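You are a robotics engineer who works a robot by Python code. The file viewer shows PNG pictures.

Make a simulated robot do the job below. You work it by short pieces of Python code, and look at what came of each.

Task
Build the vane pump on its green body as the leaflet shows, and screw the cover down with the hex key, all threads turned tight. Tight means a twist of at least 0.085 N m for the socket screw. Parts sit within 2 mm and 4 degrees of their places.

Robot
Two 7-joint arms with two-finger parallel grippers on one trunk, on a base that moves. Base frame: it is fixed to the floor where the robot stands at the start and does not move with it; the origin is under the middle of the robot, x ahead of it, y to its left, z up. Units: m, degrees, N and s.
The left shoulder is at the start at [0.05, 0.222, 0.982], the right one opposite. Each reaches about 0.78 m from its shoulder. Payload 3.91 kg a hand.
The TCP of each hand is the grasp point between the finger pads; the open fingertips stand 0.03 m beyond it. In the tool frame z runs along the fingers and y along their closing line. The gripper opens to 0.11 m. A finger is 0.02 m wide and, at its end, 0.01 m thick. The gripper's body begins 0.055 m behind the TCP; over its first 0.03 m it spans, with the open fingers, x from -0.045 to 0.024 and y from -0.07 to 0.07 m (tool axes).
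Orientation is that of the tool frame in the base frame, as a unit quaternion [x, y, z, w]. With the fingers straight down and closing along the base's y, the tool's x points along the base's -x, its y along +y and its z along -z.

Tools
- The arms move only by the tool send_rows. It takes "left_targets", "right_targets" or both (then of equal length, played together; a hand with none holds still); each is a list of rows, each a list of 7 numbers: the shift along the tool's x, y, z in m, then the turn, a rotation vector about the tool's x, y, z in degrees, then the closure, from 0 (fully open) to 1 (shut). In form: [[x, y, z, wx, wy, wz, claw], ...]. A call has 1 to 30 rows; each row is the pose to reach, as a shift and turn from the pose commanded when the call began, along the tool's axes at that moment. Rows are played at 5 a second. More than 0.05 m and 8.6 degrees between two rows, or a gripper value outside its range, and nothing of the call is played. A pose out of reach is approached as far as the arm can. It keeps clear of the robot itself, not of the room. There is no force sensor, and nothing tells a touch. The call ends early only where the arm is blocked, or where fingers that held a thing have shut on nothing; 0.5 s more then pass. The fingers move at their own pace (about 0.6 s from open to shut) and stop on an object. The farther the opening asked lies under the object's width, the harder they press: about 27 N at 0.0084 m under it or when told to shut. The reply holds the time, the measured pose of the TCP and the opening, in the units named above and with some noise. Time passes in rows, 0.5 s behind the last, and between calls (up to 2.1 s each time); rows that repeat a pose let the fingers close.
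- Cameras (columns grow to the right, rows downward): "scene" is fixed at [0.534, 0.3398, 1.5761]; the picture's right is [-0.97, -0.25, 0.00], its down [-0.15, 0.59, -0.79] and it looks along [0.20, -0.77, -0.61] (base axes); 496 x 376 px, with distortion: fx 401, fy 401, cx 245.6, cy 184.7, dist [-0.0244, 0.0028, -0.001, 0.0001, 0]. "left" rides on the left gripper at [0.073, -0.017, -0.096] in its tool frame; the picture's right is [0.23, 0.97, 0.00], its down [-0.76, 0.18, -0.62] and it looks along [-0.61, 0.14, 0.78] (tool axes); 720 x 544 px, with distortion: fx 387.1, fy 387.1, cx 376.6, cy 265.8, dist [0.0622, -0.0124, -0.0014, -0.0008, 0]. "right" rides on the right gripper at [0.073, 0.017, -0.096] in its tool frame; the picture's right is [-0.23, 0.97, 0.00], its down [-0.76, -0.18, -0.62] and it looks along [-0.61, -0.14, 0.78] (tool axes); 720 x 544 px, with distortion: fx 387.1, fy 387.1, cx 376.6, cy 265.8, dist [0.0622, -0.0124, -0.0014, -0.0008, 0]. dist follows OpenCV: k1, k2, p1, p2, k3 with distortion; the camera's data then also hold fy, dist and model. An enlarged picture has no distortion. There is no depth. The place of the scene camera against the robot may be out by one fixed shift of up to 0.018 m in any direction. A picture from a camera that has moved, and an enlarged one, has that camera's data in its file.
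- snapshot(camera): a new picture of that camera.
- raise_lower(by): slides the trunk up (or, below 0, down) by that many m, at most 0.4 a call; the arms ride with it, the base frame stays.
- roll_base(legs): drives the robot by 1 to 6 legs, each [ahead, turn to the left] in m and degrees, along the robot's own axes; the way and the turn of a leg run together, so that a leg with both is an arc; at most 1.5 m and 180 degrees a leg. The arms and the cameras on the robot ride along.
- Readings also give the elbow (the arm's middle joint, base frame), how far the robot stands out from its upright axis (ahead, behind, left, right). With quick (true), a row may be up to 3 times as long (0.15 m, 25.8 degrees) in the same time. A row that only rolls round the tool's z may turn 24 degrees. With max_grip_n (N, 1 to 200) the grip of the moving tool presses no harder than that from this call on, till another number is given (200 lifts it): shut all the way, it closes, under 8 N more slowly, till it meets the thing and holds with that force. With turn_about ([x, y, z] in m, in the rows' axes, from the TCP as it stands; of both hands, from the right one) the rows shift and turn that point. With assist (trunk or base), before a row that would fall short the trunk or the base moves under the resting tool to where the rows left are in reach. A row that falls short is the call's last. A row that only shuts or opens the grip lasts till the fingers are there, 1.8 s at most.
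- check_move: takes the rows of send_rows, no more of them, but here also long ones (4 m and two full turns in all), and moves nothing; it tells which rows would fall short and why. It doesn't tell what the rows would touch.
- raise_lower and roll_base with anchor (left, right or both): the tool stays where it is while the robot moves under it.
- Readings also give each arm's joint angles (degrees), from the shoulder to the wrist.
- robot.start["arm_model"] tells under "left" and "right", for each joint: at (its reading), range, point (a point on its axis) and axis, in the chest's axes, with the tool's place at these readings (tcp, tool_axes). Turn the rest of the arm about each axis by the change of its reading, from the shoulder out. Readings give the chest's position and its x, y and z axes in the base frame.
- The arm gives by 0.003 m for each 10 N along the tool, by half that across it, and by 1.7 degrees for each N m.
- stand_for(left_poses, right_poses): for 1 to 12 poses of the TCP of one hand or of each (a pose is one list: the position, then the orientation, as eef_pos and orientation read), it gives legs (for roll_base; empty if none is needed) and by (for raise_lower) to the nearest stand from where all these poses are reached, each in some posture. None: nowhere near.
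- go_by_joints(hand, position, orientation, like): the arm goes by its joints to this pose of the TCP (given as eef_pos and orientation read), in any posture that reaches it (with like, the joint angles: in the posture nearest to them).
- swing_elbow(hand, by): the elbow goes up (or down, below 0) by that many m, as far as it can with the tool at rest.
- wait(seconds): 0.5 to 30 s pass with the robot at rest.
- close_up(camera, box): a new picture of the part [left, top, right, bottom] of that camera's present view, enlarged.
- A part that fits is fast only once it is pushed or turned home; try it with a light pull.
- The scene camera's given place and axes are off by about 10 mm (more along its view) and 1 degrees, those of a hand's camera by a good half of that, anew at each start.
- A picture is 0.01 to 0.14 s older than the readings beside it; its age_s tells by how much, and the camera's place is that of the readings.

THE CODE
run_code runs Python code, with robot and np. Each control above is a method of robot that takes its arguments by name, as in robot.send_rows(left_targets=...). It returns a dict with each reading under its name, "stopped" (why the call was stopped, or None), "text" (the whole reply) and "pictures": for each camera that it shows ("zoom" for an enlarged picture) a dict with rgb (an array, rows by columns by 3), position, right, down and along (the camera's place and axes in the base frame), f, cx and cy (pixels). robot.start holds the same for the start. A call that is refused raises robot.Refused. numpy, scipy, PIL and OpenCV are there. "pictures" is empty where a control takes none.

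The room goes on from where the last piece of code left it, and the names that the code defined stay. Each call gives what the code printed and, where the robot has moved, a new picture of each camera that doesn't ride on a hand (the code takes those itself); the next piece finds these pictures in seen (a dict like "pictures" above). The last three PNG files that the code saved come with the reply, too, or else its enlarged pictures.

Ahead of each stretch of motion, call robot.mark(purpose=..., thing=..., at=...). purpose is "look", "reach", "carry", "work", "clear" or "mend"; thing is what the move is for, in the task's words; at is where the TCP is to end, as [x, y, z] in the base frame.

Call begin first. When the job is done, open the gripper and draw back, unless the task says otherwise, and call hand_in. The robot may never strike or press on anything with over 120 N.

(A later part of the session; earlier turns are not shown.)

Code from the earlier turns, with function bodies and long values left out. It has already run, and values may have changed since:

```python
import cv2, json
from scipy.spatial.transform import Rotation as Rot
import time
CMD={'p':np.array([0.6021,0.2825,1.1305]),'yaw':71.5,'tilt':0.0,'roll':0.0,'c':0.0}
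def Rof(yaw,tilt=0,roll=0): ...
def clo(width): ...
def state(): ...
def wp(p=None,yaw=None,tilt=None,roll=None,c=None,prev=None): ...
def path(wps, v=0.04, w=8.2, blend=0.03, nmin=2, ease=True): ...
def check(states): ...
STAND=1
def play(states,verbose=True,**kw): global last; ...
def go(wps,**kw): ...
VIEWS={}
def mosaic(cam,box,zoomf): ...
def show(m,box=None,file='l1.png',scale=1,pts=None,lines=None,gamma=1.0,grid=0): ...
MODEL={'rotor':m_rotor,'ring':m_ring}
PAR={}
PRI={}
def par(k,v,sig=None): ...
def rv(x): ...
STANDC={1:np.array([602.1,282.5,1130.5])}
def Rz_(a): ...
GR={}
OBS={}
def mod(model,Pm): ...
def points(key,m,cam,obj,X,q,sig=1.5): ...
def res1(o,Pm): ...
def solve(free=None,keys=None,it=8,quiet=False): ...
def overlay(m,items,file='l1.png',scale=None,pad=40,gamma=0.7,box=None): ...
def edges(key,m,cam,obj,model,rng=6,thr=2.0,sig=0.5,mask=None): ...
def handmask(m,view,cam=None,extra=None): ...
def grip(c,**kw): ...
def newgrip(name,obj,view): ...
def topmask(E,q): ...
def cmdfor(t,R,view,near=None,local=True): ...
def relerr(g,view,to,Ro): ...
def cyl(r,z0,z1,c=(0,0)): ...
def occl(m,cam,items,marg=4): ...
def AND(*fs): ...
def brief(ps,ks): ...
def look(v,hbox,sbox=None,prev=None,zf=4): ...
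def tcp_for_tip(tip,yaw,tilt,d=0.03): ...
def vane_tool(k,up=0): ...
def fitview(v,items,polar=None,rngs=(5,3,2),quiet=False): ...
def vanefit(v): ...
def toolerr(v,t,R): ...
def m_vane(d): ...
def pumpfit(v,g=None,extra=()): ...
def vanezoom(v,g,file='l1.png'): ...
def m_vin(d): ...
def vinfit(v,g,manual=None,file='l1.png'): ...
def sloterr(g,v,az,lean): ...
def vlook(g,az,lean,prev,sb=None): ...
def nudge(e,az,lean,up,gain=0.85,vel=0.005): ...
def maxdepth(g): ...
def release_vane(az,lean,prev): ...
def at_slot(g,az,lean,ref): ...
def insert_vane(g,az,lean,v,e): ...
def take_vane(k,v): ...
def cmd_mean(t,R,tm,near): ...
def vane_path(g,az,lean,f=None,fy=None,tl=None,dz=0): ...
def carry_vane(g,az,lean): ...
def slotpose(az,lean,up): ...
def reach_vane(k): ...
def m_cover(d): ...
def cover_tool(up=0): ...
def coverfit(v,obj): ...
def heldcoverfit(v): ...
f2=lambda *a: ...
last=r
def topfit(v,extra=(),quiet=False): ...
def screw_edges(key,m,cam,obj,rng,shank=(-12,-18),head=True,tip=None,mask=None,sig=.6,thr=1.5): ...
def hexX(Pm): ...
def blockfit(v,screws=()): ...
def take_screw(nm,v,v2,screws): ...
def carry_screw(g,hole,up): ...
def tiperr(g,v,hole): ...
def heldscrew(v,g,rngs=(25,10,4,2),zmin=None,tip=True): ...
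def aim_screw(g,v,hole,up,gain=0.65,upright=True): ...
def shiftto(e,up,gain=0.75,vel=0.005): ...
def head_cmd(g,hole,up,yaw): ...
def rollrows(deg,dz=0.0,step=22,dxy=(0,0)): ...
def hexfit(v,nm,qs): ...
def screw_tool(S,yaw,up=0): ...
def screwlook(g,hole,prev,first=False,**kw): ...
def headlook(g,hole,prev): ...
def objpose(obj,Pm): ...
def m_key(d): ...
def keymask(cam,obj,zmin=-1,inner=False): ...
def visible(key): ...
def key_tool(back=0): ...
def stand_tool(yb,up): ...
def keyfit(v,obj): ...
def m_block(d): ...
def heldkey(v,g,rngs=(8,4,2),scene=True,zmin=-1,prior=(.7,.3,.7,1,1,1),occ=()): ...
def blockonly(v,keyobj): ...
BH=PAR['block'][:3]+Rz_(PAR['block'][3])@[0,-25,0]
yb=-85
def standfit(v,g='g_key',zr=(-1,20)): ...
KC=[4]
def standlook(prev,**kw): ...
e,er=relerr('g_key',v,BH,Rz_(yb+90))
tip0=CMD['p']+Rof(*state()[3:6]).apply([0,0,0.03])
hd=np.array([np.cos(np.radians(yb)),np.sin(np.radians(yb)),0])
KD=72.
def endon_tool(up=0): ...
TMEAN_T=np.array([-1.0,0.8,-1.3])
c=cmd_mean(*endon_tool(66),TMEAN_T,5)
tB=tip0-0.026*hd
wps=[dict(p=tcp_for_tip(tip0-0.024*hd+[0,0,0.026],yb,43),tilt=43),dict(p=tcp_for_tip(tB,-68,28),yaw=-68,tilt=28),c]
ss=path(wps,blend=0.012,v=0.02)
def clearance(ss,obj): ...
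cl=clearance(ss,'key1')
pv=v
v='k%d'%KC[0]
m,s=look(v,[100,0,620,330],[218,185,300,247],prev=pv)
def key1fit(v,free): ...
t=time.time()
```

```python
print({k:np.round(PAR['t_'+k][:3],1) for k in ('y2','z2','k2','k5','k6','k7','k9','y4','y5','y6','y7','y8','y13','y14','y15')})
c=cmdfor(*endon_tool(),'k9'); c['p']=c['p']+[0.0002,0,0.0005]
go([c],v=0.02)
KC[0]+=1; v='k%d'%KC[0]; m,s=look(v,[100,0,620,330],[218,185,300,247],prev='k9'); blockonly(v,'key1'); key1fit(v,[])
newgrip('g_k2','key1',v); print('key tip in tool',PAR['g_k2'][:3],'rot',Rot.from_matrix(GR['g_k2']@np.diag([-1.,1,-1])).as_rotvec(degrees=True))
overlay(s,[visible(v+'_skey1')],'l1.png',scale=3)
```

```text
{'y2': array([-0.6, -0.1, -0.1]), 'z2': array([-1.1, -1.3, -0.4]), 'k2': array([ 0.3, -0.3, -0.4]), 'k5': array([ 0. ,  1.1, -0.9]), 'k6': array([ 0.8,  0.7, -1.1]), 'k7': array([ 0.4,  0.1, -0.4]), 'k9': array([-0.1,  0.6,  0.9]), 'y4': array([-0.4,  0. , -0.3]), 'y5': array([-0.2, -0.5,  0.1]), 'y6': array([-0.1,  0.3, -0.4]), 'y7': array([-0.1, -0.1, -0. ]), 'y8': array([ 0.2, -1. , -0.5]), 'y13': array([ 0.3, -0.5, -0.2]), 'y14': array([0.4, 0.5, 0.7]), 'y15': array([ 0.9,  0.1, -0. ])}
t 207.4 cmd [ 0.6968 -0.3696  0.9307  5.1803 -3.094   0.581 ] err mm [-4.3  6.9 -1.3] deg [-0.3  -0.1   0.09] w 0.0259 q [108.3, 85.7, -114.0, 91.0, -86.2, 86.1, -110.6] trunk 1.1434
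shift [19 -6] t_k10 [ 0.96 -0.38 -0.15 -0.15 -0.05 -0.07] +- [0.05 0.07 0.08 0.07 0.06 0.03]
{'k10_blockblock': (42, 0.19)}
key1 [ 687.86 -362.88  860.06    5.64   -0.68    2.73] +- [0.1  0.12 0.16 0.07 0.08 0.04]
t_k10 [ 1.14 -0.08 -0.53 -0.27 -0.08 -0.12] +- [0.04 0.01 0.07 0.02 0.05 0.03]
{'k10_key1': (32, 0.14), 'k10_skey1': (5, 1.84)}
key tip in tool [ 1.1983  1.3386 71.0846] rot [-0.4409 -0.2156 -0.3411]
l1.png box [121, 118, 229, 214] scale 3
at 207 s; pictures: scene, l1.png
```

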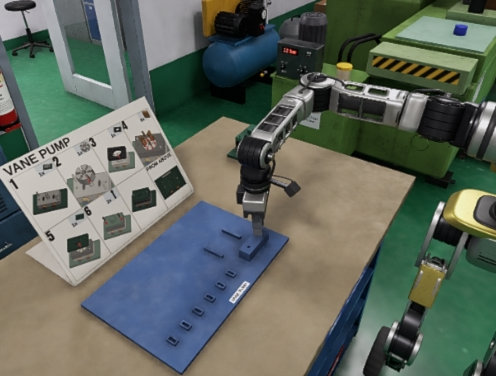

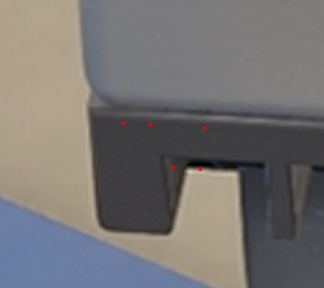

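```python
def key1fit(v,free):
    m,s=VIEWS[v]['m'],VIEWS[v]['s']
    for rng in (8,4,2):
        edges(v+'_key1',m,v,'key1','key',rng,mask=AND(topmask,handmask(m,v),keymask(v,'key1',32)))
        edges(v+'_skey1',s,'scene','key1','key',min(rng,3),mask=AND(handmask(s,v,'scene'),keymask('scene','key1',27),lambda E,q:E[:,2]<45),sig=.4)
        solve(free+['t_'+v],[k for k in OBS if k.split('_')[0]==v],quiet=True)
    newgrip('g_k2','key1',v); print('key tip in tool',PAR['g_k2'][:3],'rot',Rot.from_matrix(GR['g_k2']@np.diag([-1.,1,-1])).as_rotvec(degrees=True))
key1fit(v,[])
d=Rof(*state()[3:6]).apply([0.8*PAR['g_k2'][0],0.6*PAR['g_k2'][1],0])/1e3
play([wp(p=CMD['p']+d)])
KC[0]+=1; pv=v; v='k%d'%KC[0]; m,s=look(v,[100,0,620,330],[218,185,300,247],prev=pv); blockonly(v,'key1'); key1fit(v,[])
overlay(m,[visible(v+'_key1')],'l1.png',scale=1.2,pad=100)
```

```text
key tip in tool [ 1.1983  1.3386 71.0846] rot [-0.4409 -0.2156 -0.3411]
t 207.8 cmd [ 0.6958 -0.3689  0.9307  5.1803 -3.094   0.581 ] err mm [-5.   7.4 -0.2] deg [-0.3  -0.1   0.09] w 0.0259 q [108.2, 85.6, -113.9, 91.2, -86.1, 86.0, -110.3] trunk 1.1434
shift [-3  4] t_k11 [ 0.99  0.11 -0.99 -0.11 -0.04 -0.09] +- [0.05 0.06 0.07 0.06 0.07 0.03]
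{'k11_blockblock': (47, 0.25)}
key tip in tool [ 0.0584  0.1681 70.7283] rot [-0.3604 -0.2409 -0.3291]
l1.png box [850, 638, 1163, 1314] scale 1.2
at 208 s; pictures: scene, l1.png
```

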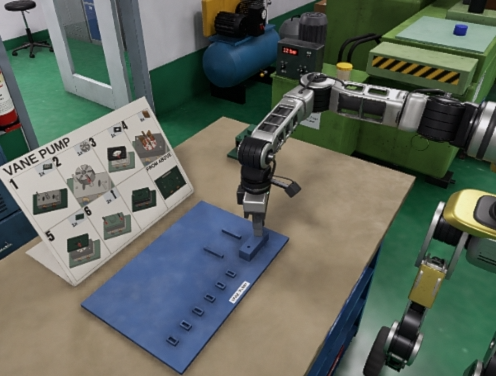

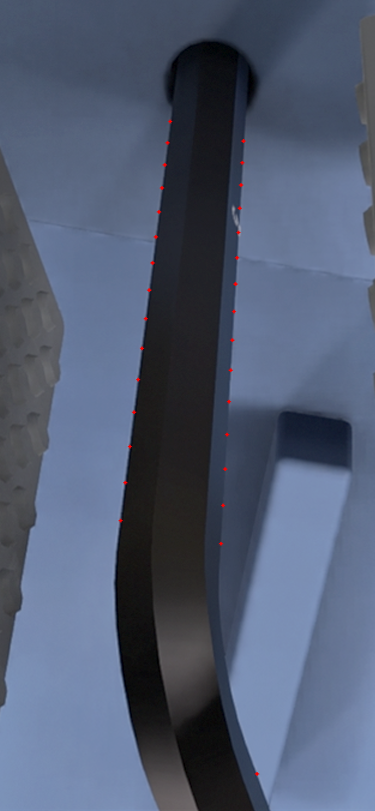

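```python
vregrip=v; cmd_regrip=state().copy()
grip(1.0); assert 0.003<last['right_gripper_width']<0.0055
PAR['g_k2'][1]=-0.1; GR['g_k2']=rv([0,-0.24,0])@np.diag([-1.,1,-1])
robot.mark(purpose='carry',thing='hex key',at=list(PAR['sb1'][:3]/1e3+[0,0,0.068]))
TMEAN=np.array([0.3,0.0,-0.1]); yk=PAR['sb1'][3]
def key_cmd(S,yaw,up,tm=None):
    R=Rof(yaw).as_matrix(); return cmd_mean(S[:3]+[0,0,up]-R@PAR['g_k2'][:3],R,TMEAN if tm is None else tm,yaw)
c=key_cmd(PAR['sb1'],yk,5); c1=dict(c); c1['p']=c['p']+[0,0,0.035]
go([dict(p=CMD['p']-Rof(*state()[3:6]).apply([0,0,0.085])),c1,c],blend=0.04)
KC[0]+=1; v='k%d'%KC[0]; m,s=look(v,[60,0,660,330],[213,100,295,162],prev='y14')
HEADS=[('sa1',cyl(5,0,-9)),('sb1',cyl(5,0,-9))]
topfit(v,[(('g_k2',v),cyl(3,0,60))]+HEADS)
VIEWS[v]['zv']=z=robot.close_up(camera='right',box=[310,100,430,190])['pictures']['zoom']
E=mod('key',PAR); Ez=E[keymask(v,('g_k2',v))(E,None)&(E[:,2]<40)]; Es=E[keymask('scene',('g_k2',v))(E,None)&(E[:,2]<36)]
overlay(z,[(v,('g_k2',v),Ez),(v,'sb1',hexX(PAR))],gamma=.5,pad=80,scale=2); overlay(s,[('scene',('g_k2',v),Es)],'l2.png',pad=50,scale=5)
```

```text
t 208.4 cmd [ 0.6958 -0.3689  0.9307  5.1803 -3.094   0.581 ] err mm [-3.7  7.9  0.8] deg [-0.3  -0.1   0.09] w 0.0048 q [108.3, 85.6, -113.8, 91.3, -86.2, 86.2, -110.2] trunk 1.1434
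t 211.9 cmd [  0.8252  -0.756    1.0037 -58.5525  -0.0337   0.0393] err mm [-2.9  7.6  1.5] deg [-0.1   0.26  0.4 ] w 0.0048 q [79.6, 116.5, -77.2, 53.9, -88.3, 95.8, -113.9] trunk 1.1419
shift [ 0 -9] t_k12 [ 0.8  -0.26  0.87 -0.05  0.12  0.05] +- [0.08 0.06 0.1  0.05 0.05 0.03]
{'k12_cover1cover': (48, 0.31), 'k12_cover1boss': (6, 0.23)}
l1.png box [152, 173, 418, 546] scale 2
l2.png box [138, 100, 249, 257] scale 5
at 212 s; pictures: scene, l1.png, l2.png
```

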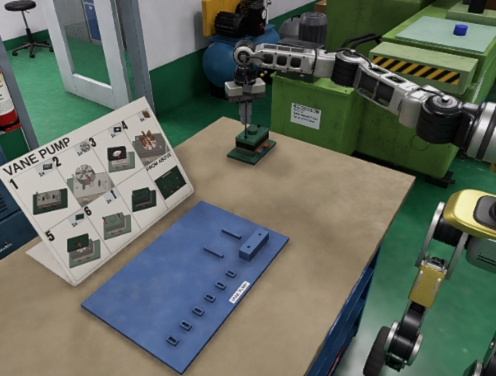

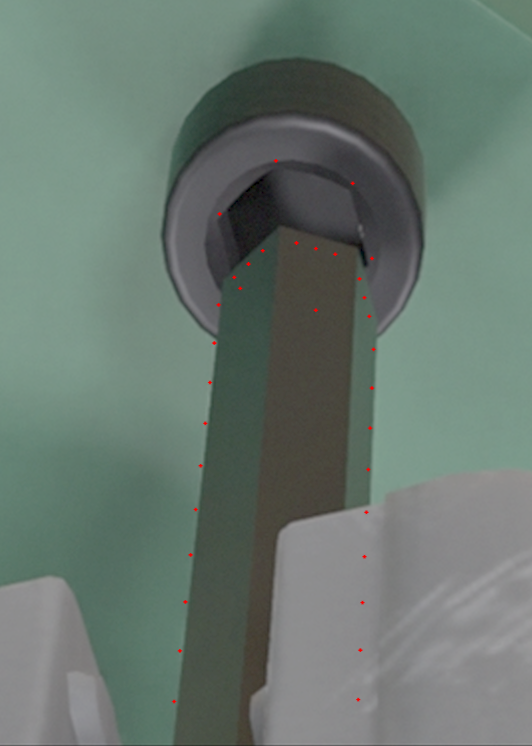

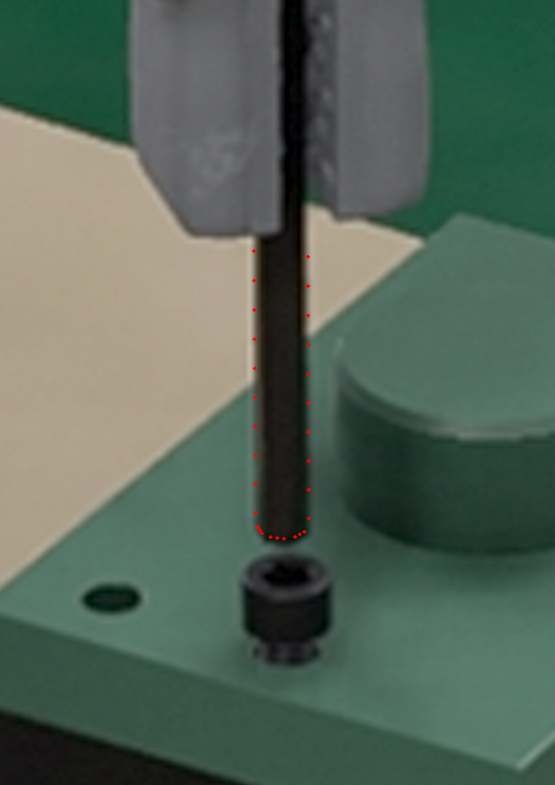

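```python
def keyinhand(v,zmin=-1,prior=(.4,.2,.5,.3,.5,.5),rngs=(8,4,2)):
    z,s=VIEWS[v]['zv'],VIEWS[v]['s']; go_=('g_k2',v); PRI['g_k2']=(PAR['g_k2'].copy(),np.array(prior,float))
    for rng in rngs:
        edges(v+'_hk',z,v,go_,'key',rng,thr=1.2,mask=AND(handmask(z,v),keymask(v,go_,zmin),lambda E,q:E[:,2]<42),sig=.7)
        edges(v+'_shk',s,'scene',go_,'key',min(rng,3),thr=2,mask=AND(keymask('scene',go_,zmin),lambda E,q:E[:,2]<33),sig=.3)
        solve(['g_k2','t_'+v],[k for k in OBS if k.split('_')[0]==v],quiet=True)
    brief(['g_k2'],[v+'_hk',v+'_shk'])
def headobs(v,nm,hand=True):
    z,s=VIEWS[v]['zv'],VIEWS[v]['s']; kc=[(('g_k2',v),cyl(3,0,60))]
    if hand: screw_edges(v+'_h'+nm,z,v,nm,4,shank=None,thr=1,mask=AND(handmask(z,v),occl(z,v,kc)))
    screw_edges(v+'_sh'+nm,s,'scene',nm,2,shank=None,sig=.3,mask=occl(s,'scene',kc,1))
def sockerr(v,nm):
    t,R=objpose(('g_k2',v),PAR); e=t-PAR[nm][:3]; a=(np.degrees(np.arctan2(R[1,0],R[0,0]))-PAR[nm][3]+30)%60-30
    print('tip-socket',np.round(e,2),'hex',round(a,1),'lean',np.round(np.degrees(np.cross([0,0,1],R[:,2])),2)); return e,a
headobs(v,'sb1'); keyinhand(v); e,a=sockerr(v,'sb1'); print(res1(OBS[v+'_hsb1'],PAR).round(1),res1(OBS[v+'_shsb1'],PAR).round(1))
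overlay(z,[visible(v+'_hk'),visible(v+'_hsb1'),(v,'sb1',hexX(PAR))],gamma=.5,pad=40,scale=2); overlay(s,[visible(v+'_shk'),visible(v+'_shsb1')],'l2.png',pad=30,scale=5)
```

```text
g_k2 [ 0.24  0.04 71.29  0.01  0.13  0.  ] +- [0.06 0.02 0.13 0.16 0.41 0.46]
{'k12_hk': (23, 0.11), 'k12_shk': (29, 0.23)}
tip-socket [0.37 0.04 5.48] hex 0.1 lean [-0.23 -0.01  0.  ]
[-0.6  1.9  1.1  0.4  1.1  2.1  2.4  2.8  2.7  2.3  2.   1.8  1.6  1.2  0.7  2.   2.1  2.7 -0.  -0.1 -0.1] [ 0.2 -0.4 -0.7 -0.8 -0.6 -0.2 -0.2 -0.6 -0.6 -0.3  0.2  0.8  1.1  1.1  1.1  1.   0.8  1.   1.   0.9  0.9  0.7  0.6  0.5  0.5  0.8  0.9  0.3  0.
 -0. ]
l1.png box [193, 159, 406, 546] scale 2
l2.png box [155, 121, 234, 259] scale 5
at 212 s; pictures: l1.png, l2.png
```

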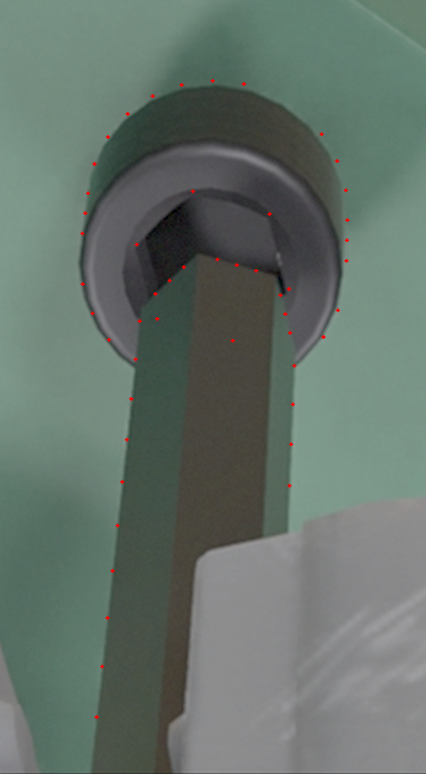

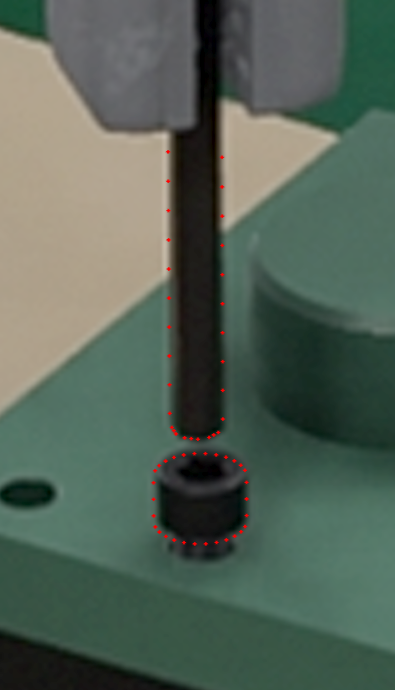

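```python
def keylook(nm,prev,pics=True):
    KC[0]+=1; v='k%d'%KC[0]; m,s=look(v,[100,0,640,330],[213,100,295,162],prev=prev)
    topfit(v,[(('g_k2',v),cyl(3,0,60))]+HEADS,quiet=True)
    VIEWS[v]['zv']=z=robot.close_up(camera='right',box=[310,100,430,190])['pictures']['zoom']
    go_=('g_k2',v)
    edges('tmp',z,v,go_,'key',10,thr=1.2,mask=AND(handmask(z,v),keymask(v,go_,8),lambda E,q:E[:,2]<42)); r_=res1(OBS['tmp'],PAR); del OBS['tmp']
    print(v,'t',np.round(PAR['t_'+v],2),'in-hand shift px',np.round(np.median(np.abs(r_)),1))
    e,a=sockerr(v,nm)
    if pics:
        E=mod('key',PAR); overlay(z,[(v,go_,E[keymask(v,go_)(E,None)&(E[:,2]<25)])],gamma=.5,box=[170,150,430,470],scale=2); show(s,[130,110,330,280],'l2.png',4,gamma=.7)
    return v,e,a
robot.mark(purpose='work',thing='socket screw',at=list(PAR['sb1'][:3]/1e3+[0,0,0.068]))
shiftto(e,-3.6,gain=0.7,vel=0.003); v,e,a=keylook('sb1',v)
```

```text
t 213.1 cmd [  0.825   -0.756    0.9946 -58.5525  -0.0337   0.0393] err mm [-2.9  7.7  1.2] deg [-0.1   0.26  0.24] w 0.0048 q [80.4, 116.5, -79.3, 54.2, -87.7, 94.5, -113.7] trunk 1.1412
k13 t [ 0.68  0.09  1.59 -0.12  0.2  -0.01] in-hand shift px 0.3
tip-socket [-0.09  0.14 -2.95] hex -0.0 lean [-0.22  0.14  0.  ]
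l1.png box [170, 150, 430, 470] scale 2
at 213 s; pictures: scene, l1.png, l2.png
```

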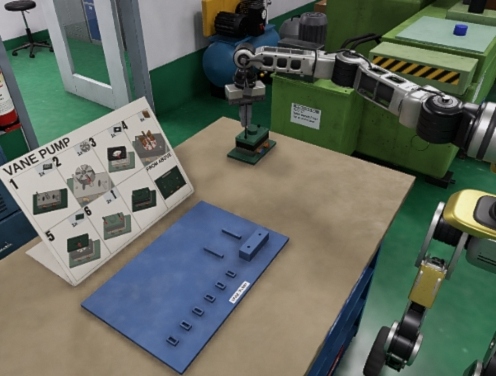

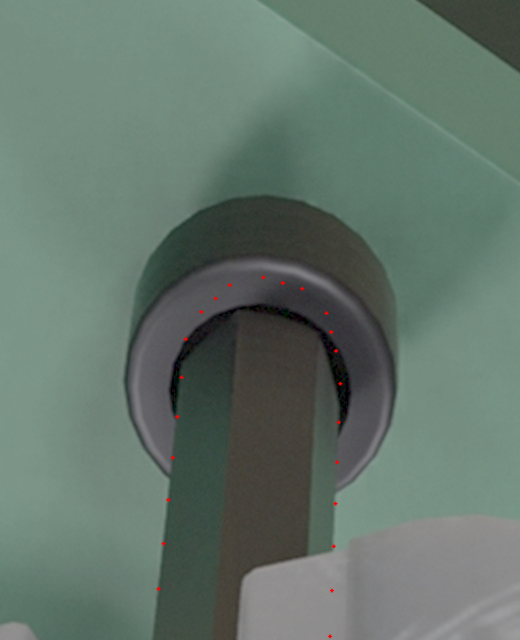

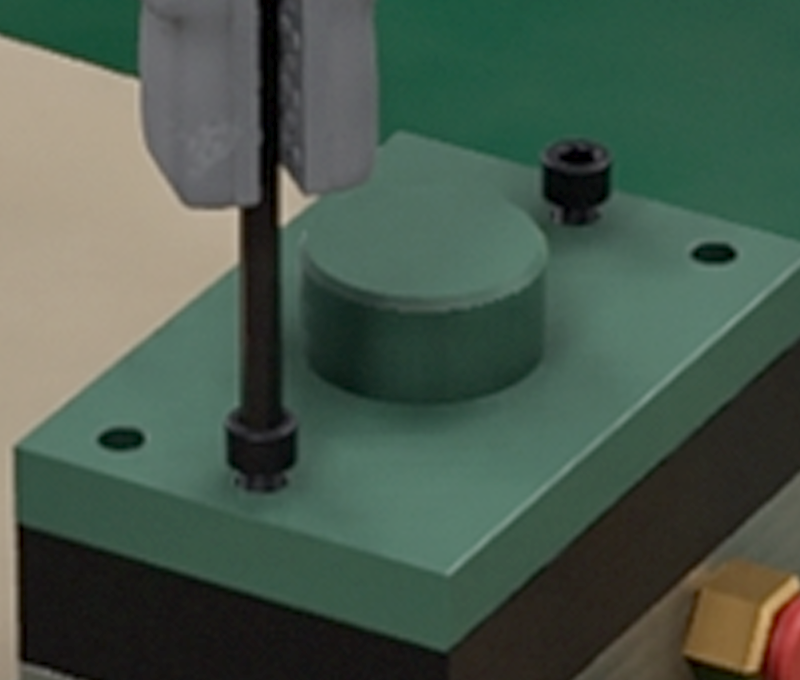

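```python
import inspect
print(PAR['hexv'],PAR['g_k2'],PAR['sb1'],PAR['sa1'])
robot.mark(purpose='work',thing='socket screw',at=[0.822,-0.748,0.995])
ss=rollrows(272,dz=-0.0004,step=23.5); print(len(ss),check(ss))
r=play(ss); print(r['text'])
v,e,a=keylook('sb1','k13')
```

```text
[ 2.9438 -0.2435] [ 0.2403  0.0419 71.2862  0.0078  0.1276  0.0015] [ 821.7842 -748.4881  928.8527  -58.3125] [ 796.9846 -831.5087  929.058   -75.0533]
14 every row is in reach
t 216.5 cmd [   0.825    -0.756     0.9942 -330.5525   -0.0404   -0.0323] err mm [-3.5  8.2  3.2] deg [-0.34 -0.14  0.21] w 0.0048 q [81.3, 117.0, -80.1, 55.4, -88.3, 94.0, 159.1] trunk 1.1434
time: 216.5
left_eef_pos: [0.1889, -0.0571, 1.2057]
left_orientation: [-0.574, 0.819, 0.001, 0.001]
left_gripper_width: 0.1103
left_joint angles: [114.4, 13.1, -79.1, 61.2, -75.7, 115.1, -126.4]
left_elbow: [-0.0564, -0.1459, 1.2692]
right_eef_pos: [0.8215, -0.7478, 0.9974]
right_orientation: [-0.256, 0.967, -0.003, 0.0]
right_gripper_width: 0.0048
right_joint angles: [81.3, 117.0, -80.1, 55.4, -88.3, 94.0, 159.1]
right_elbow: [0.5343, -0.7684, 1.1652]
right joints allow a turn about the tool's z of: [10.0, -330.0]
trunk travel left (down, up): [-0.385, 0.097]
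robot x, y, heading: [0.0935, -0.5374, 69.8]
stands out: [0.533, 0.293, 0.34, 0.816]
chest position: [0.0909, -0.5392, 1.1434]
chest axes: [[0.3434, 0.9392, 0.0003], [-0.9392, 0.3434, -0.0002], [-0.0003, -0.0002, 1.0]]
k14 t [ 0.32  0.49  1.35 -0.25 -0.14 -0.08] in-hand shift px 2.3
tip-socket [-0.17  0.06 -3.59] hex 27.9 lean [-0.21 -0.24  0.  ]
l1.png box [170, 150, 430, 470] scale 2
at 216 s; pictures: scene, l1.png, l2.png
```

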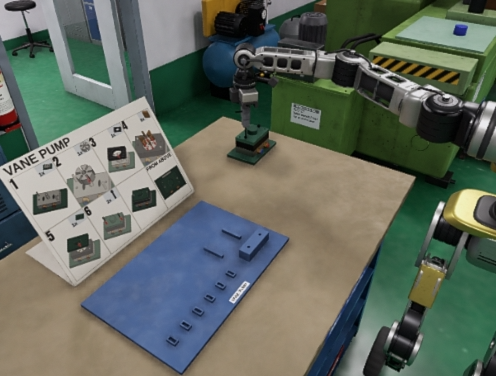

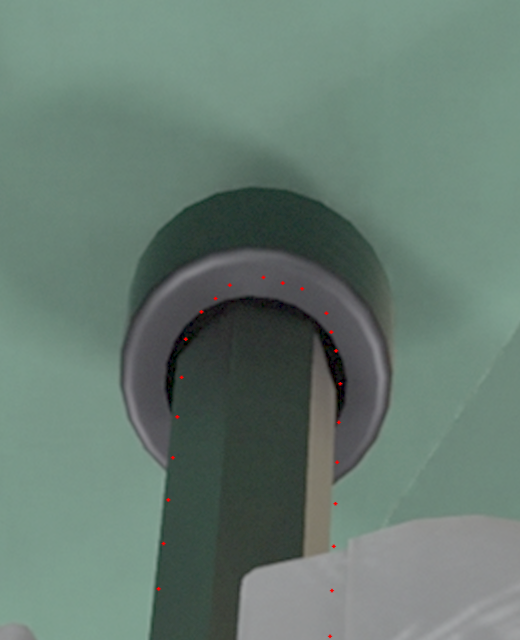

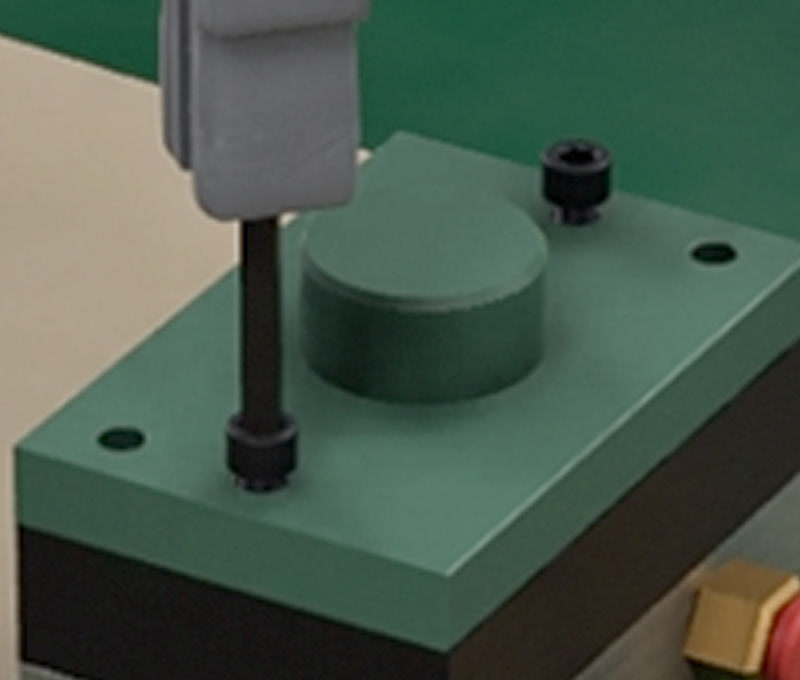

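```python
def headz(v,nm,free=(0.05,0.05,3,0.001)):
    out=None
    for it in range(3):
        PRI[nm]=(PAR[nm].copy(),np.array(free,float))
        headobs(v,nm)
        solve([nm],[v+'_h'+nm,v+'_sh'+nm],quiet=True)
    brief([nm],[v+'_h'+nm,v+'_sh'+nm])
    return PAR[nm]
PAR['sb1'][2]-=0.75; PAR['sb1'][3]=-328
headz(v,'sb1')
g_old=PAR['g_k2'].copy(); keyinhand(v,6); print(g_old)
z=VIEWS[v]['zv']; overlay(z,[(v,'sb1',MODEL['scr'+v+'_hsb1'](None))],gamma=.5,box=[170,150,430,470],scale=2)
```

```text
sb1 [ 821.69 -748.61  928.53 -328.  ] +- [0.02 0.01 0.06 0.  ]
{'k14_hsb1': (24, 0.81), 'k14_shsb1': (22, 0.34)}
g_k2 [ 0.34 -0.13 71.29 -0.    0.49 -0.22] +- [0.09 0.05 0.5  0.12 0.24 0.48]
{'k14_hk': (10, 0.09), 'k14_shk': (16, 0.08)}
[ 0.2403  0.0419 71.2862  0.0078  0.1276  0.0015]
l1.png box [170, 150, 430, 470] scale 2
at 216 s; pictures: l1.png
```

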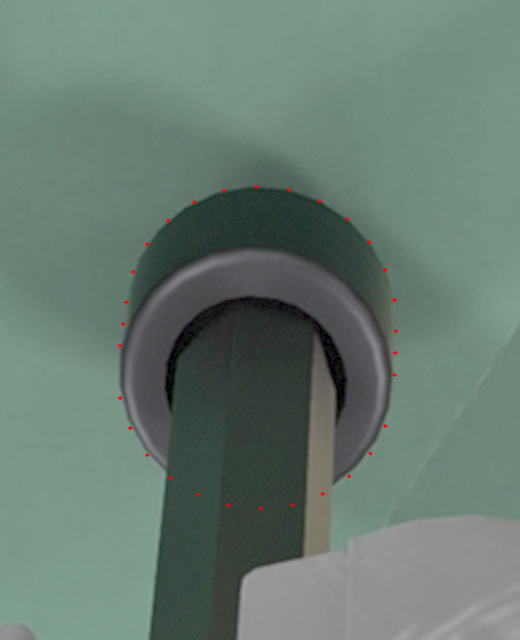

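```python
def scenez(v,nm,z0):
    keep=PAR[nm].copy(); PAR[nm][2]=z0
    for it in range(3):
        PRI[nm]=(PAR[nm].copy(),np.array([1e-3,1e-3,3,1e-3]))
        headobs(v,nm,hand=False); solve([nm],[v+'_sh'+nm],quiet=True)
    zz=PAR[nm][2]; r_=np.median(np.abs(res1(OBS[v+'_sh'+nm],PAR))); PAR[nm][:]=keep; return round(zz,2),round(r_,2)
PAR['sb1'][:2]=[821.78,-748.49]
print(scenez('k13','sb1',928.85),scenez('k14','sb1',928.1),scenez('k14','sb1',928.6),scenez('k13','sa1',929),scenez('k14','sa1',929))
from PIL import Image
def crop(s,box,sc=8,g=.6):
    a=s['rgb'][box[1]:box[3],box[0]:box[2]]; a=(255*(a/255.)**g).astype(np.uint8); return cv2.resize(a,None,fx=sc,fy=sc,interpolation=cv2.INTER_CUBIC)
Image.fromarray(np.hstack([crop(VIEWS[k]['s'],[170,150,225,245]) for k in ('k13','k14')])).save('l1.png')
Image.fromarray(np.hstack([crop(VIEWS[k]['m'],[800,500,1400,1320],1,.6) for k in ('k13','k14')])).save('l2.png')
```

```text
(np.float64(929.3), np.float64(0.4)) (np.float64(928.63), np.float64(0.43)) (np.float64(928.63), np.float64(0.43)) (np.float64(929.1), np.float64(0.31)) (np.float64(929.11), np.float64(0.25))
at 216 s; pictures: l1.png, l2.png
```

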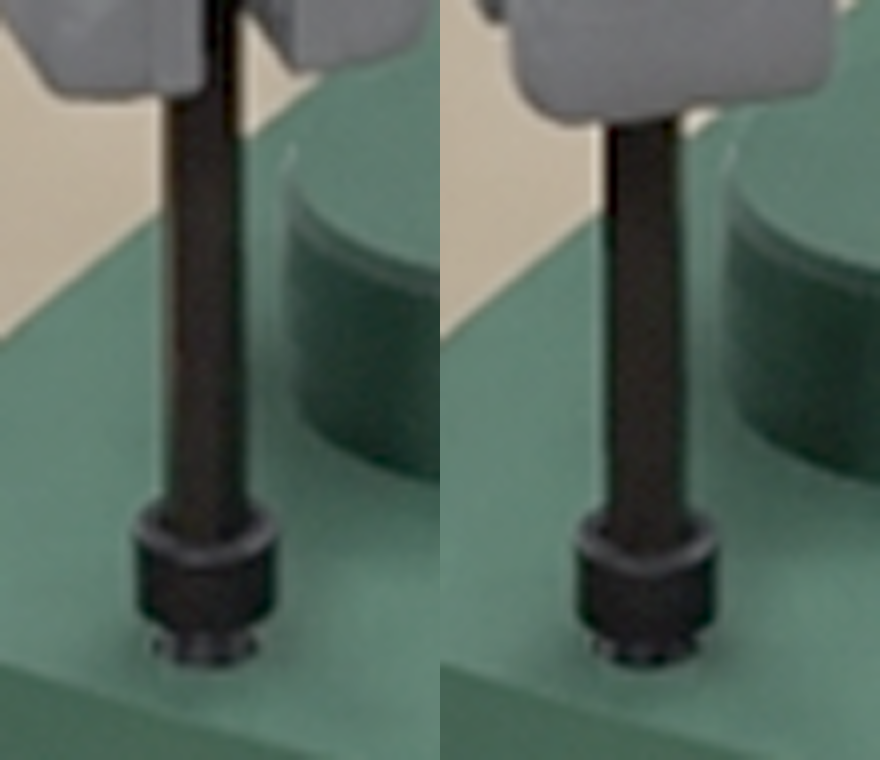

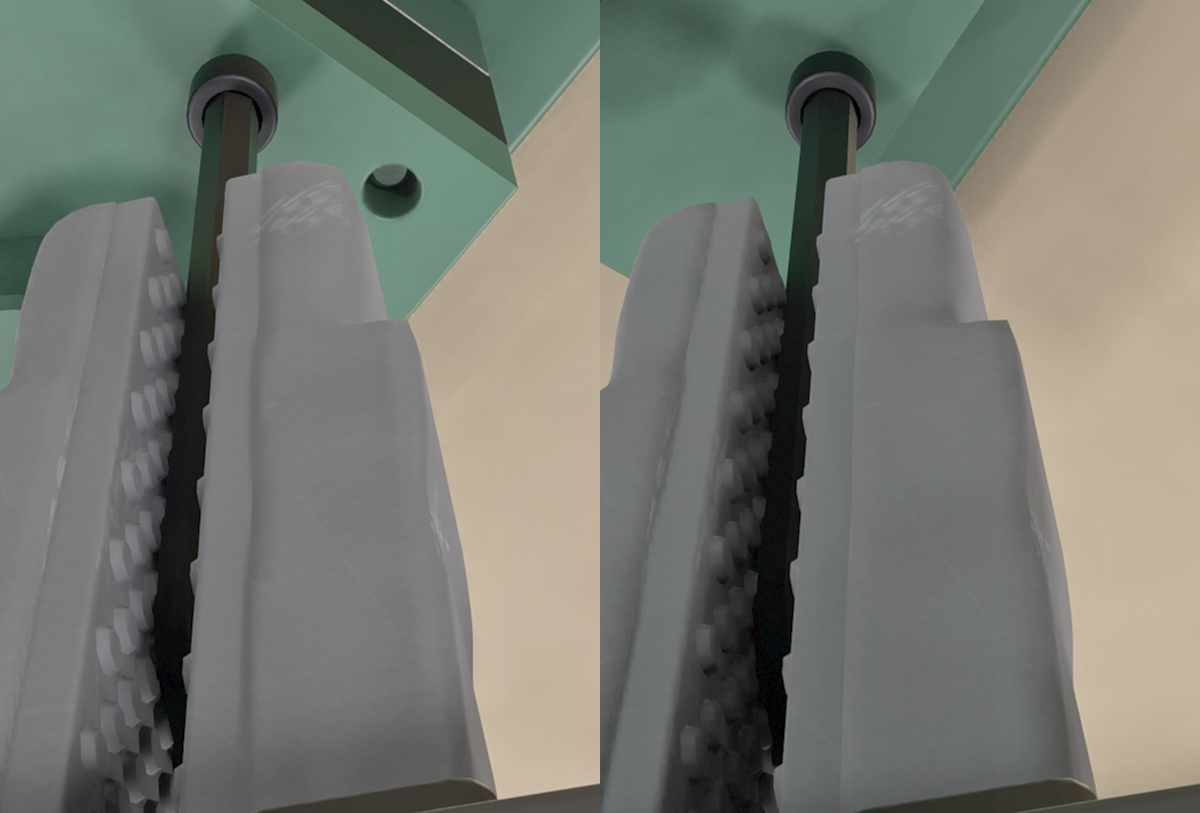

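```python
PAR['sb1'][2]=928.2; PAR['sb1'][3]=-27.8
def chain(*fs):
    """join stretches that are each planned from the end of the one before"""
    keep=dict(CMD); keep['p']=CMD['p'].copy(); out=[]
    for f in fs:
        ss=f(); out+=ss; s=ss[-1]; CMD.update(p=s[:3].copy(),yaw=s[3],tilt=s[4],roll=s[5],c=s[6])
    CMD.update(keep); return out
def backoff(deg,up=0.006,dxy=(0,0)):
    return chain(lambda:path([dict(p=CMD['p']+[0,0,up*.75]),dict(p=CMD['p']+[dxy[0],dxy[1],up])],v=0.004,blend=0.0005),lambda:rollrows(-deg,step=23.5))
ss=backoff(302.5); print(len(ss),check(ss),[round((s[2]-CMD['p'][2])*1e3,1) for s in ss[:5]],[round(s[3]) for s in ss])
play(ss)
v,e,a=keylook('sb1','k12')
keyinhand(v); sockerr(v,'sb1'); print(scenez(v,'sb1',928.3))
```

```text
19 every row is in reach [np.float64(0.9), np.float64(3.5), np.float64(5.4), np.float64(6.0), np.float64(6.0)] [-331, -331, -331, -331, -321, -299, -277, -255, -233, -211, -189, -167, -145, -123, -101, -79, -57, -35, -28]
t 220.7 cmd [  0.825   -0.756    1.0002 -28.0525  -0.0489   0.0167] err mm [-2.8  8.8  0.7] deg [-0.2   0.12  0.62] w 0.0048 q [79.7, 116.7, -78.4, 54.6, -87.8, 94.8, -144.1] trunk 1.1416
k15 t [ 1.15  0.72  0.45 -0.1   0.03  0.2 ] in-hand shift px 1.6
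tip-socket [0.33 0.61 2.16] hex 0.4 lean [ 0.02  0.24 -0.  ]
l1.png box [170, 150, 430, 470] scale 2
g_k2 [ 0.03 -0.08 72.63  0.27 -0.53 -0.7 ] +- [0.05 0.02 0.12 0.11 0.24 0.46]
{'k15_hk': (24, 0.28), 'k15_shk': (29, 0.36)}
tip-socket [0.59 0.48 0.73] hex 0.9 lean [-0.73 -0.55  0.  ]
(np.float64(928.69), np.float64(0.23))
at 221 s; pictures: scene, l1.png, l2.png
```

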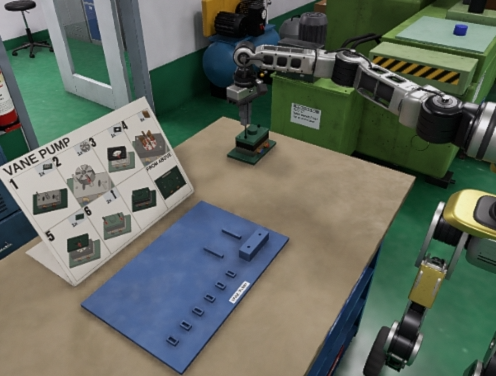

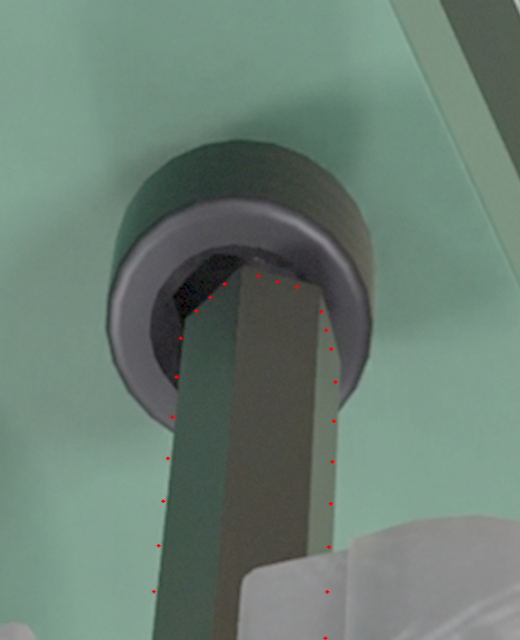

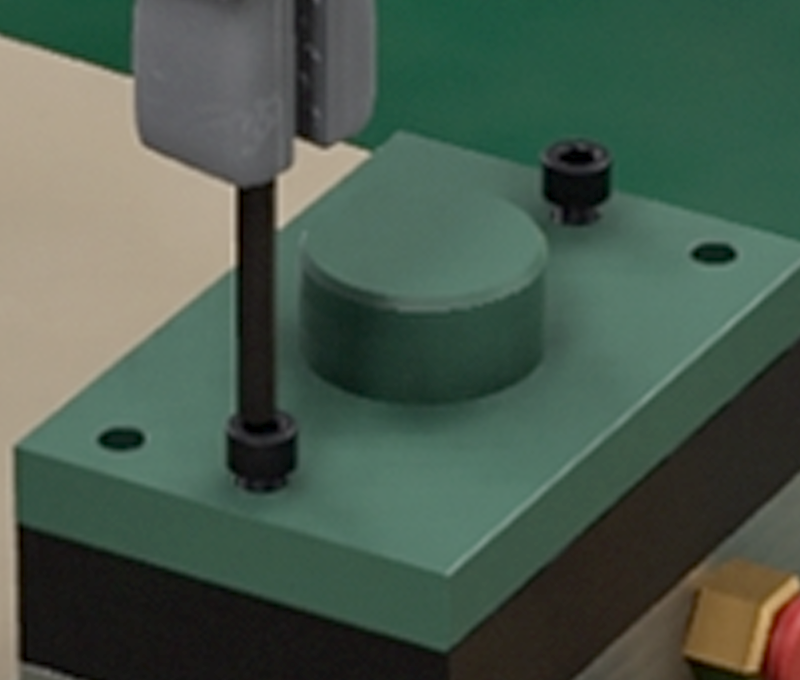

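```python
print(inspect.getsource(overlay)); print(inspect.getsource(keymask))
E=mod('key',PAR); go_=('g_k2',v); s=VIEWS[v]['s']
s2=mosaic('scene',[225,85,275,150],6)
overlay(s2,[('scene',go_,E[keymask('scene',go_)(E,None)]),('scene','sb1',MODEL['scr'+v+'_shsb1'](None))],gamma=.55,scale=3)
Image.fromarray(np.hstack([crop(VIEWS[k]['m'],[800,500,1400,1320],1,.6) for k in ('k12','k15')])).save('l2.png')
Image.fromarray(np.hstack([crop(VIEWS[k]['s'],[170,150,225,245]) for k in ('k12','k15')])).save('l3.png')
```

```text
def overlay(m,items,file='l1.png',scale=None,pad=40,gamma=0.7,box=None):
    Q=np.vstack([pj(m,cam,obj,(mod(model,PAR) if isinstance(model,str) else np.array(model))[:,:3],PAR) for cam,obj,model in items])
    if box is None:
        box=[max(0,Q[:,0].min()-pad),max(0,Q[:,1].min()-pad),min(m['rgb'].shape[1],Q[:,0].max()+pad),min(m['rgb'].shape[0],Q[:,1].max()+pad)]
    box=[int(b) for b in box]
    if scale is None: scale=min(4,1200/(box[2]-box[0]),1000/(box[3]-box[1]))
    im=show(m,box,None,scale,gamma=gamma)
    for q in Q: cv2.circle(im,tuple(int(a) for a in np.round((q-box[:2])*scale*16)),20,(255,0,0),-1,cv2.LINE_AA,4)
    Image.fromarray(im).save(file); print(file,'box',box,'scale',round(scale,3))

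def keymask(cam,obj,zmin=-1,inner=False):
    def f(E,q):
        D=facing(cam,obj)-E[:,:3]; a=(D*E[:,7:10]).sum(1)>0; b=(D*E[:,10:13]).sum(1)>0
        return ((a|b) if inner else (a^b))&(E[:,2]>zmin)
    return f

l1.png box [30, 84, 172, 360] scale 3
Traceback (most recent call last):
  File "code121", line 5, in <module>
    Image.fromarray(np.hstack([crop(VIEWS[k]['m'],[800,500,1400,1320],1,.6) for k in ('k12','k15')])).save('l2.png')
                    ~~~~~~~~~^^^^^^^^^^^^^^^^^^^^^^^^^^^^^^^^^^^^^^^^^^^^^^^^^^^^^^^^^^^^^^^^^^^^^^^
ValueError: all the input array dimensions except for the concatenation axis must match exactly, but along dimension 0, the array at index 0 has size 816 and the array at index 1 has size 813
at 221 s; pictures: l1.png
```

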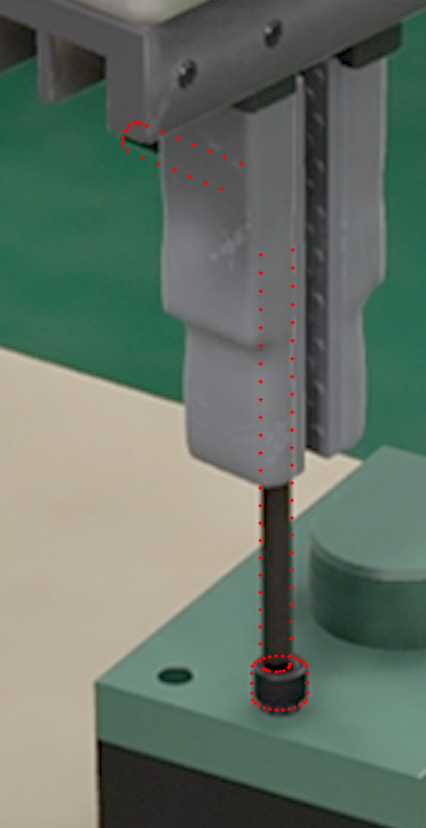

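```python
Image.fromarray(np.hstack([crop(VIEWS[k]['zv'],[170,150,430,520],2,.5) for k in ('k12','k15')])).save('l2.png')
Image.fromarray(np.hstack([crop(VIEWS[k]['s'],[170,150,225,245],8,.45) for k in ('k11','k12','k15')])).save('l3.png')
print(g_old,PAR['g_k2'])
print([k for k in VIEWS][-12:])
```

```text
[ 0.2403  0.0419 71.2862  0.0078  0.1276  0.0015] [ 0.0295 -0.0843 72.6316  0.2722 -0.5339 -0.7005]
['k4', 'k5', 'k6', 'k7', 'k8', 'k9', 'k10', 'k11', 'k12', 'k13', 'k14', 'k15']
at 221 s; pictures: l2.png, l3.png
```

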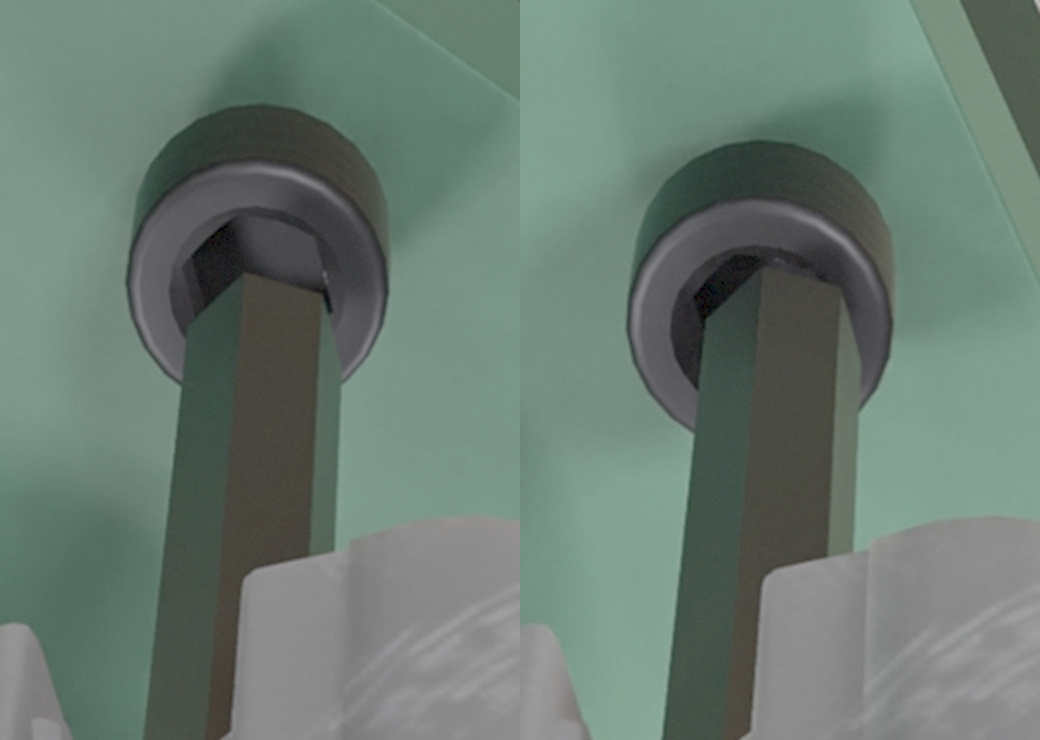

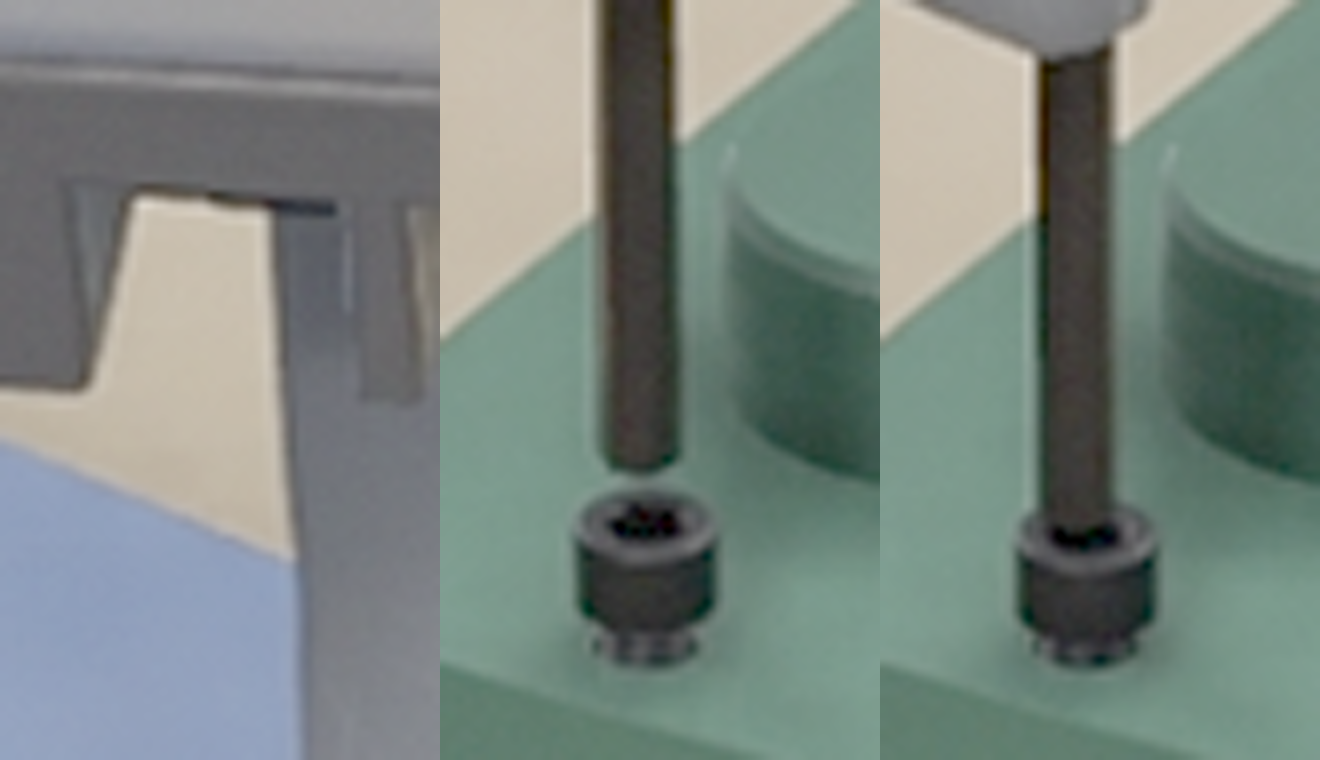

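```python
def relfit(v,nm,pics=False):
    keep=PAR[nm].copy()
    for it in range(3):
        PRI[nm]=(keep.copy(),np.array([.4,.4,1.5,1e-3])); headobs(v,nm); solve([nm],[v+'_h'+nm,v+'_sh'+nm],quiet=True)
    brief([nm],[v+'_h'+nm,v+'_sh'+nm]); e,a=sockerr(v,nm)
    if pics:
        E=mod('key',PAR); go_=('g_k2',v)
        overlay(VIEWS[v]['zv'],[(v,go_,E[keymask(v,go_)(E,None)&(E[:,2]<25)]),(v,nm,hexX(PAR)),(v,nm,MODEL['scr'+v+'_h'+nm](None))],gamma=.5,box=[170,150,430,470],scale=2)
    PAR[nm][:2]=keep[:2]; return e,a
e,a=relfit(v,'sb1',True)
```

```text
sb1 [ 821.67 -748.59  928.59  -27.8 ] +- [0.02 0.03 0.07 0.  ]
{'k15_hsb1': (24, 0.79), 'k15_shsb1': (21, 0.21)}
tip-socket [0.71 0.59 0.34] hex 0.9 lean [-0.73 -0.55  0.  ]
l1.png box [170, 150, 430, 470] scale 2
at 221 s; pictures: l1.png
```

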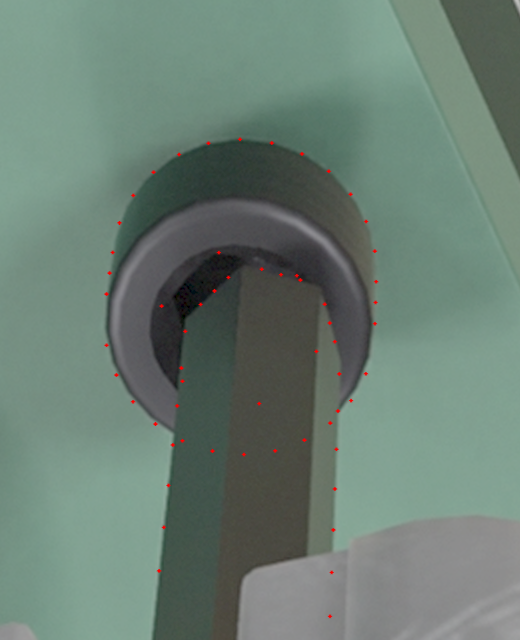

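```python
def avgzoom(cam,box,n=6):
    zs=[robot.close_up(camera=cam,box=box)['pictures']['zoom'] for _ in range(n)]
    z=dict(zs[0]); z['rgb']=np.mean([q['rgb'] for q in zs],0); return z
z=avgzoom('right',[310,100,430,190])
a_=z['rgb'][240:370,215:365]; a_=np.clip((a_/70.)**.6,0,1)*255
Image.fromarray(cv2.resize(a_.astype(np.uint8),None,fx=7,fy=7,interpolation=cv2.INTER_CUBIC)).save('l1.png')
```

```text
at 221 s; pictures: l1.png
```

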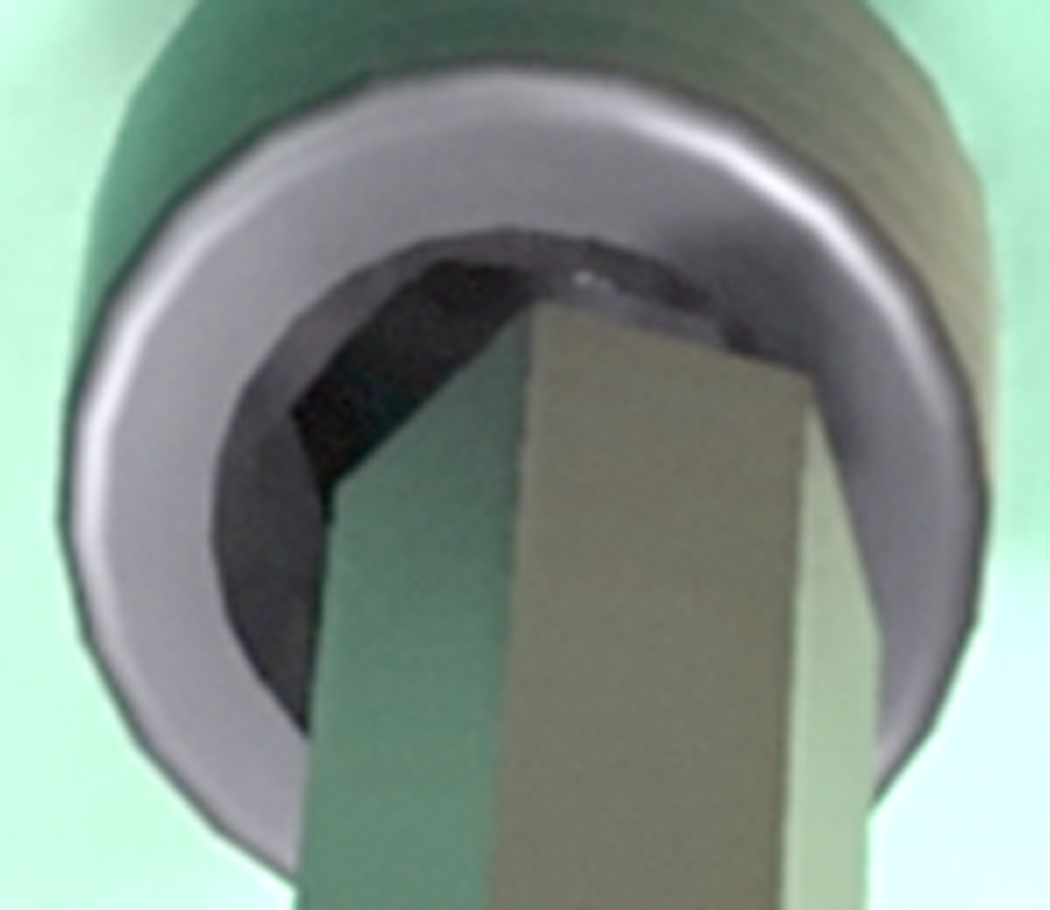

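```python
def insertrows(e,up=-3.3,dyaw=0,gain=0.85):
    d=np.array([-gain*e[0],-gain*e[1],up-e[2]])/1e3
    return path([dict(p=CMD['p']+[d[0],d[1],-max(e[2]-0.5,0.0)/1e3],yaw=CMD['yaw']+dyaw),dict(p=CMD['p']+d)],v=0.0025,blend=0.0004)
play(insertrows([0.65,0.53,0.5],dyaw=1.2))
v,e,a=keylook('sb1',v)
```

```text
t 221.5 cmd [  0.8244  -0.7565   0.9964 -26.8525  -0.0489   0.0167] err mm [-1.6  8.5  0.8] deg [-0.48 -0.06  0.03] w 0.0048 q [80.1, 117.0, -79.4, 55.2, -87.6, 94.0, -144.7] trunk 1.1416
k16 t [ 0.99  0.68  0.34 -0.25 -0.09 -0.09] in-hand shift px 0.2
tip-socket [ 0.05 -0.18 -3.48] hex 1.8 lean [-0.84 -0.66  0.  ]
l1.png box [170, 150, 430, 470] scale 2
at 222 s; pictures: scene, l1.png, l2.png
```

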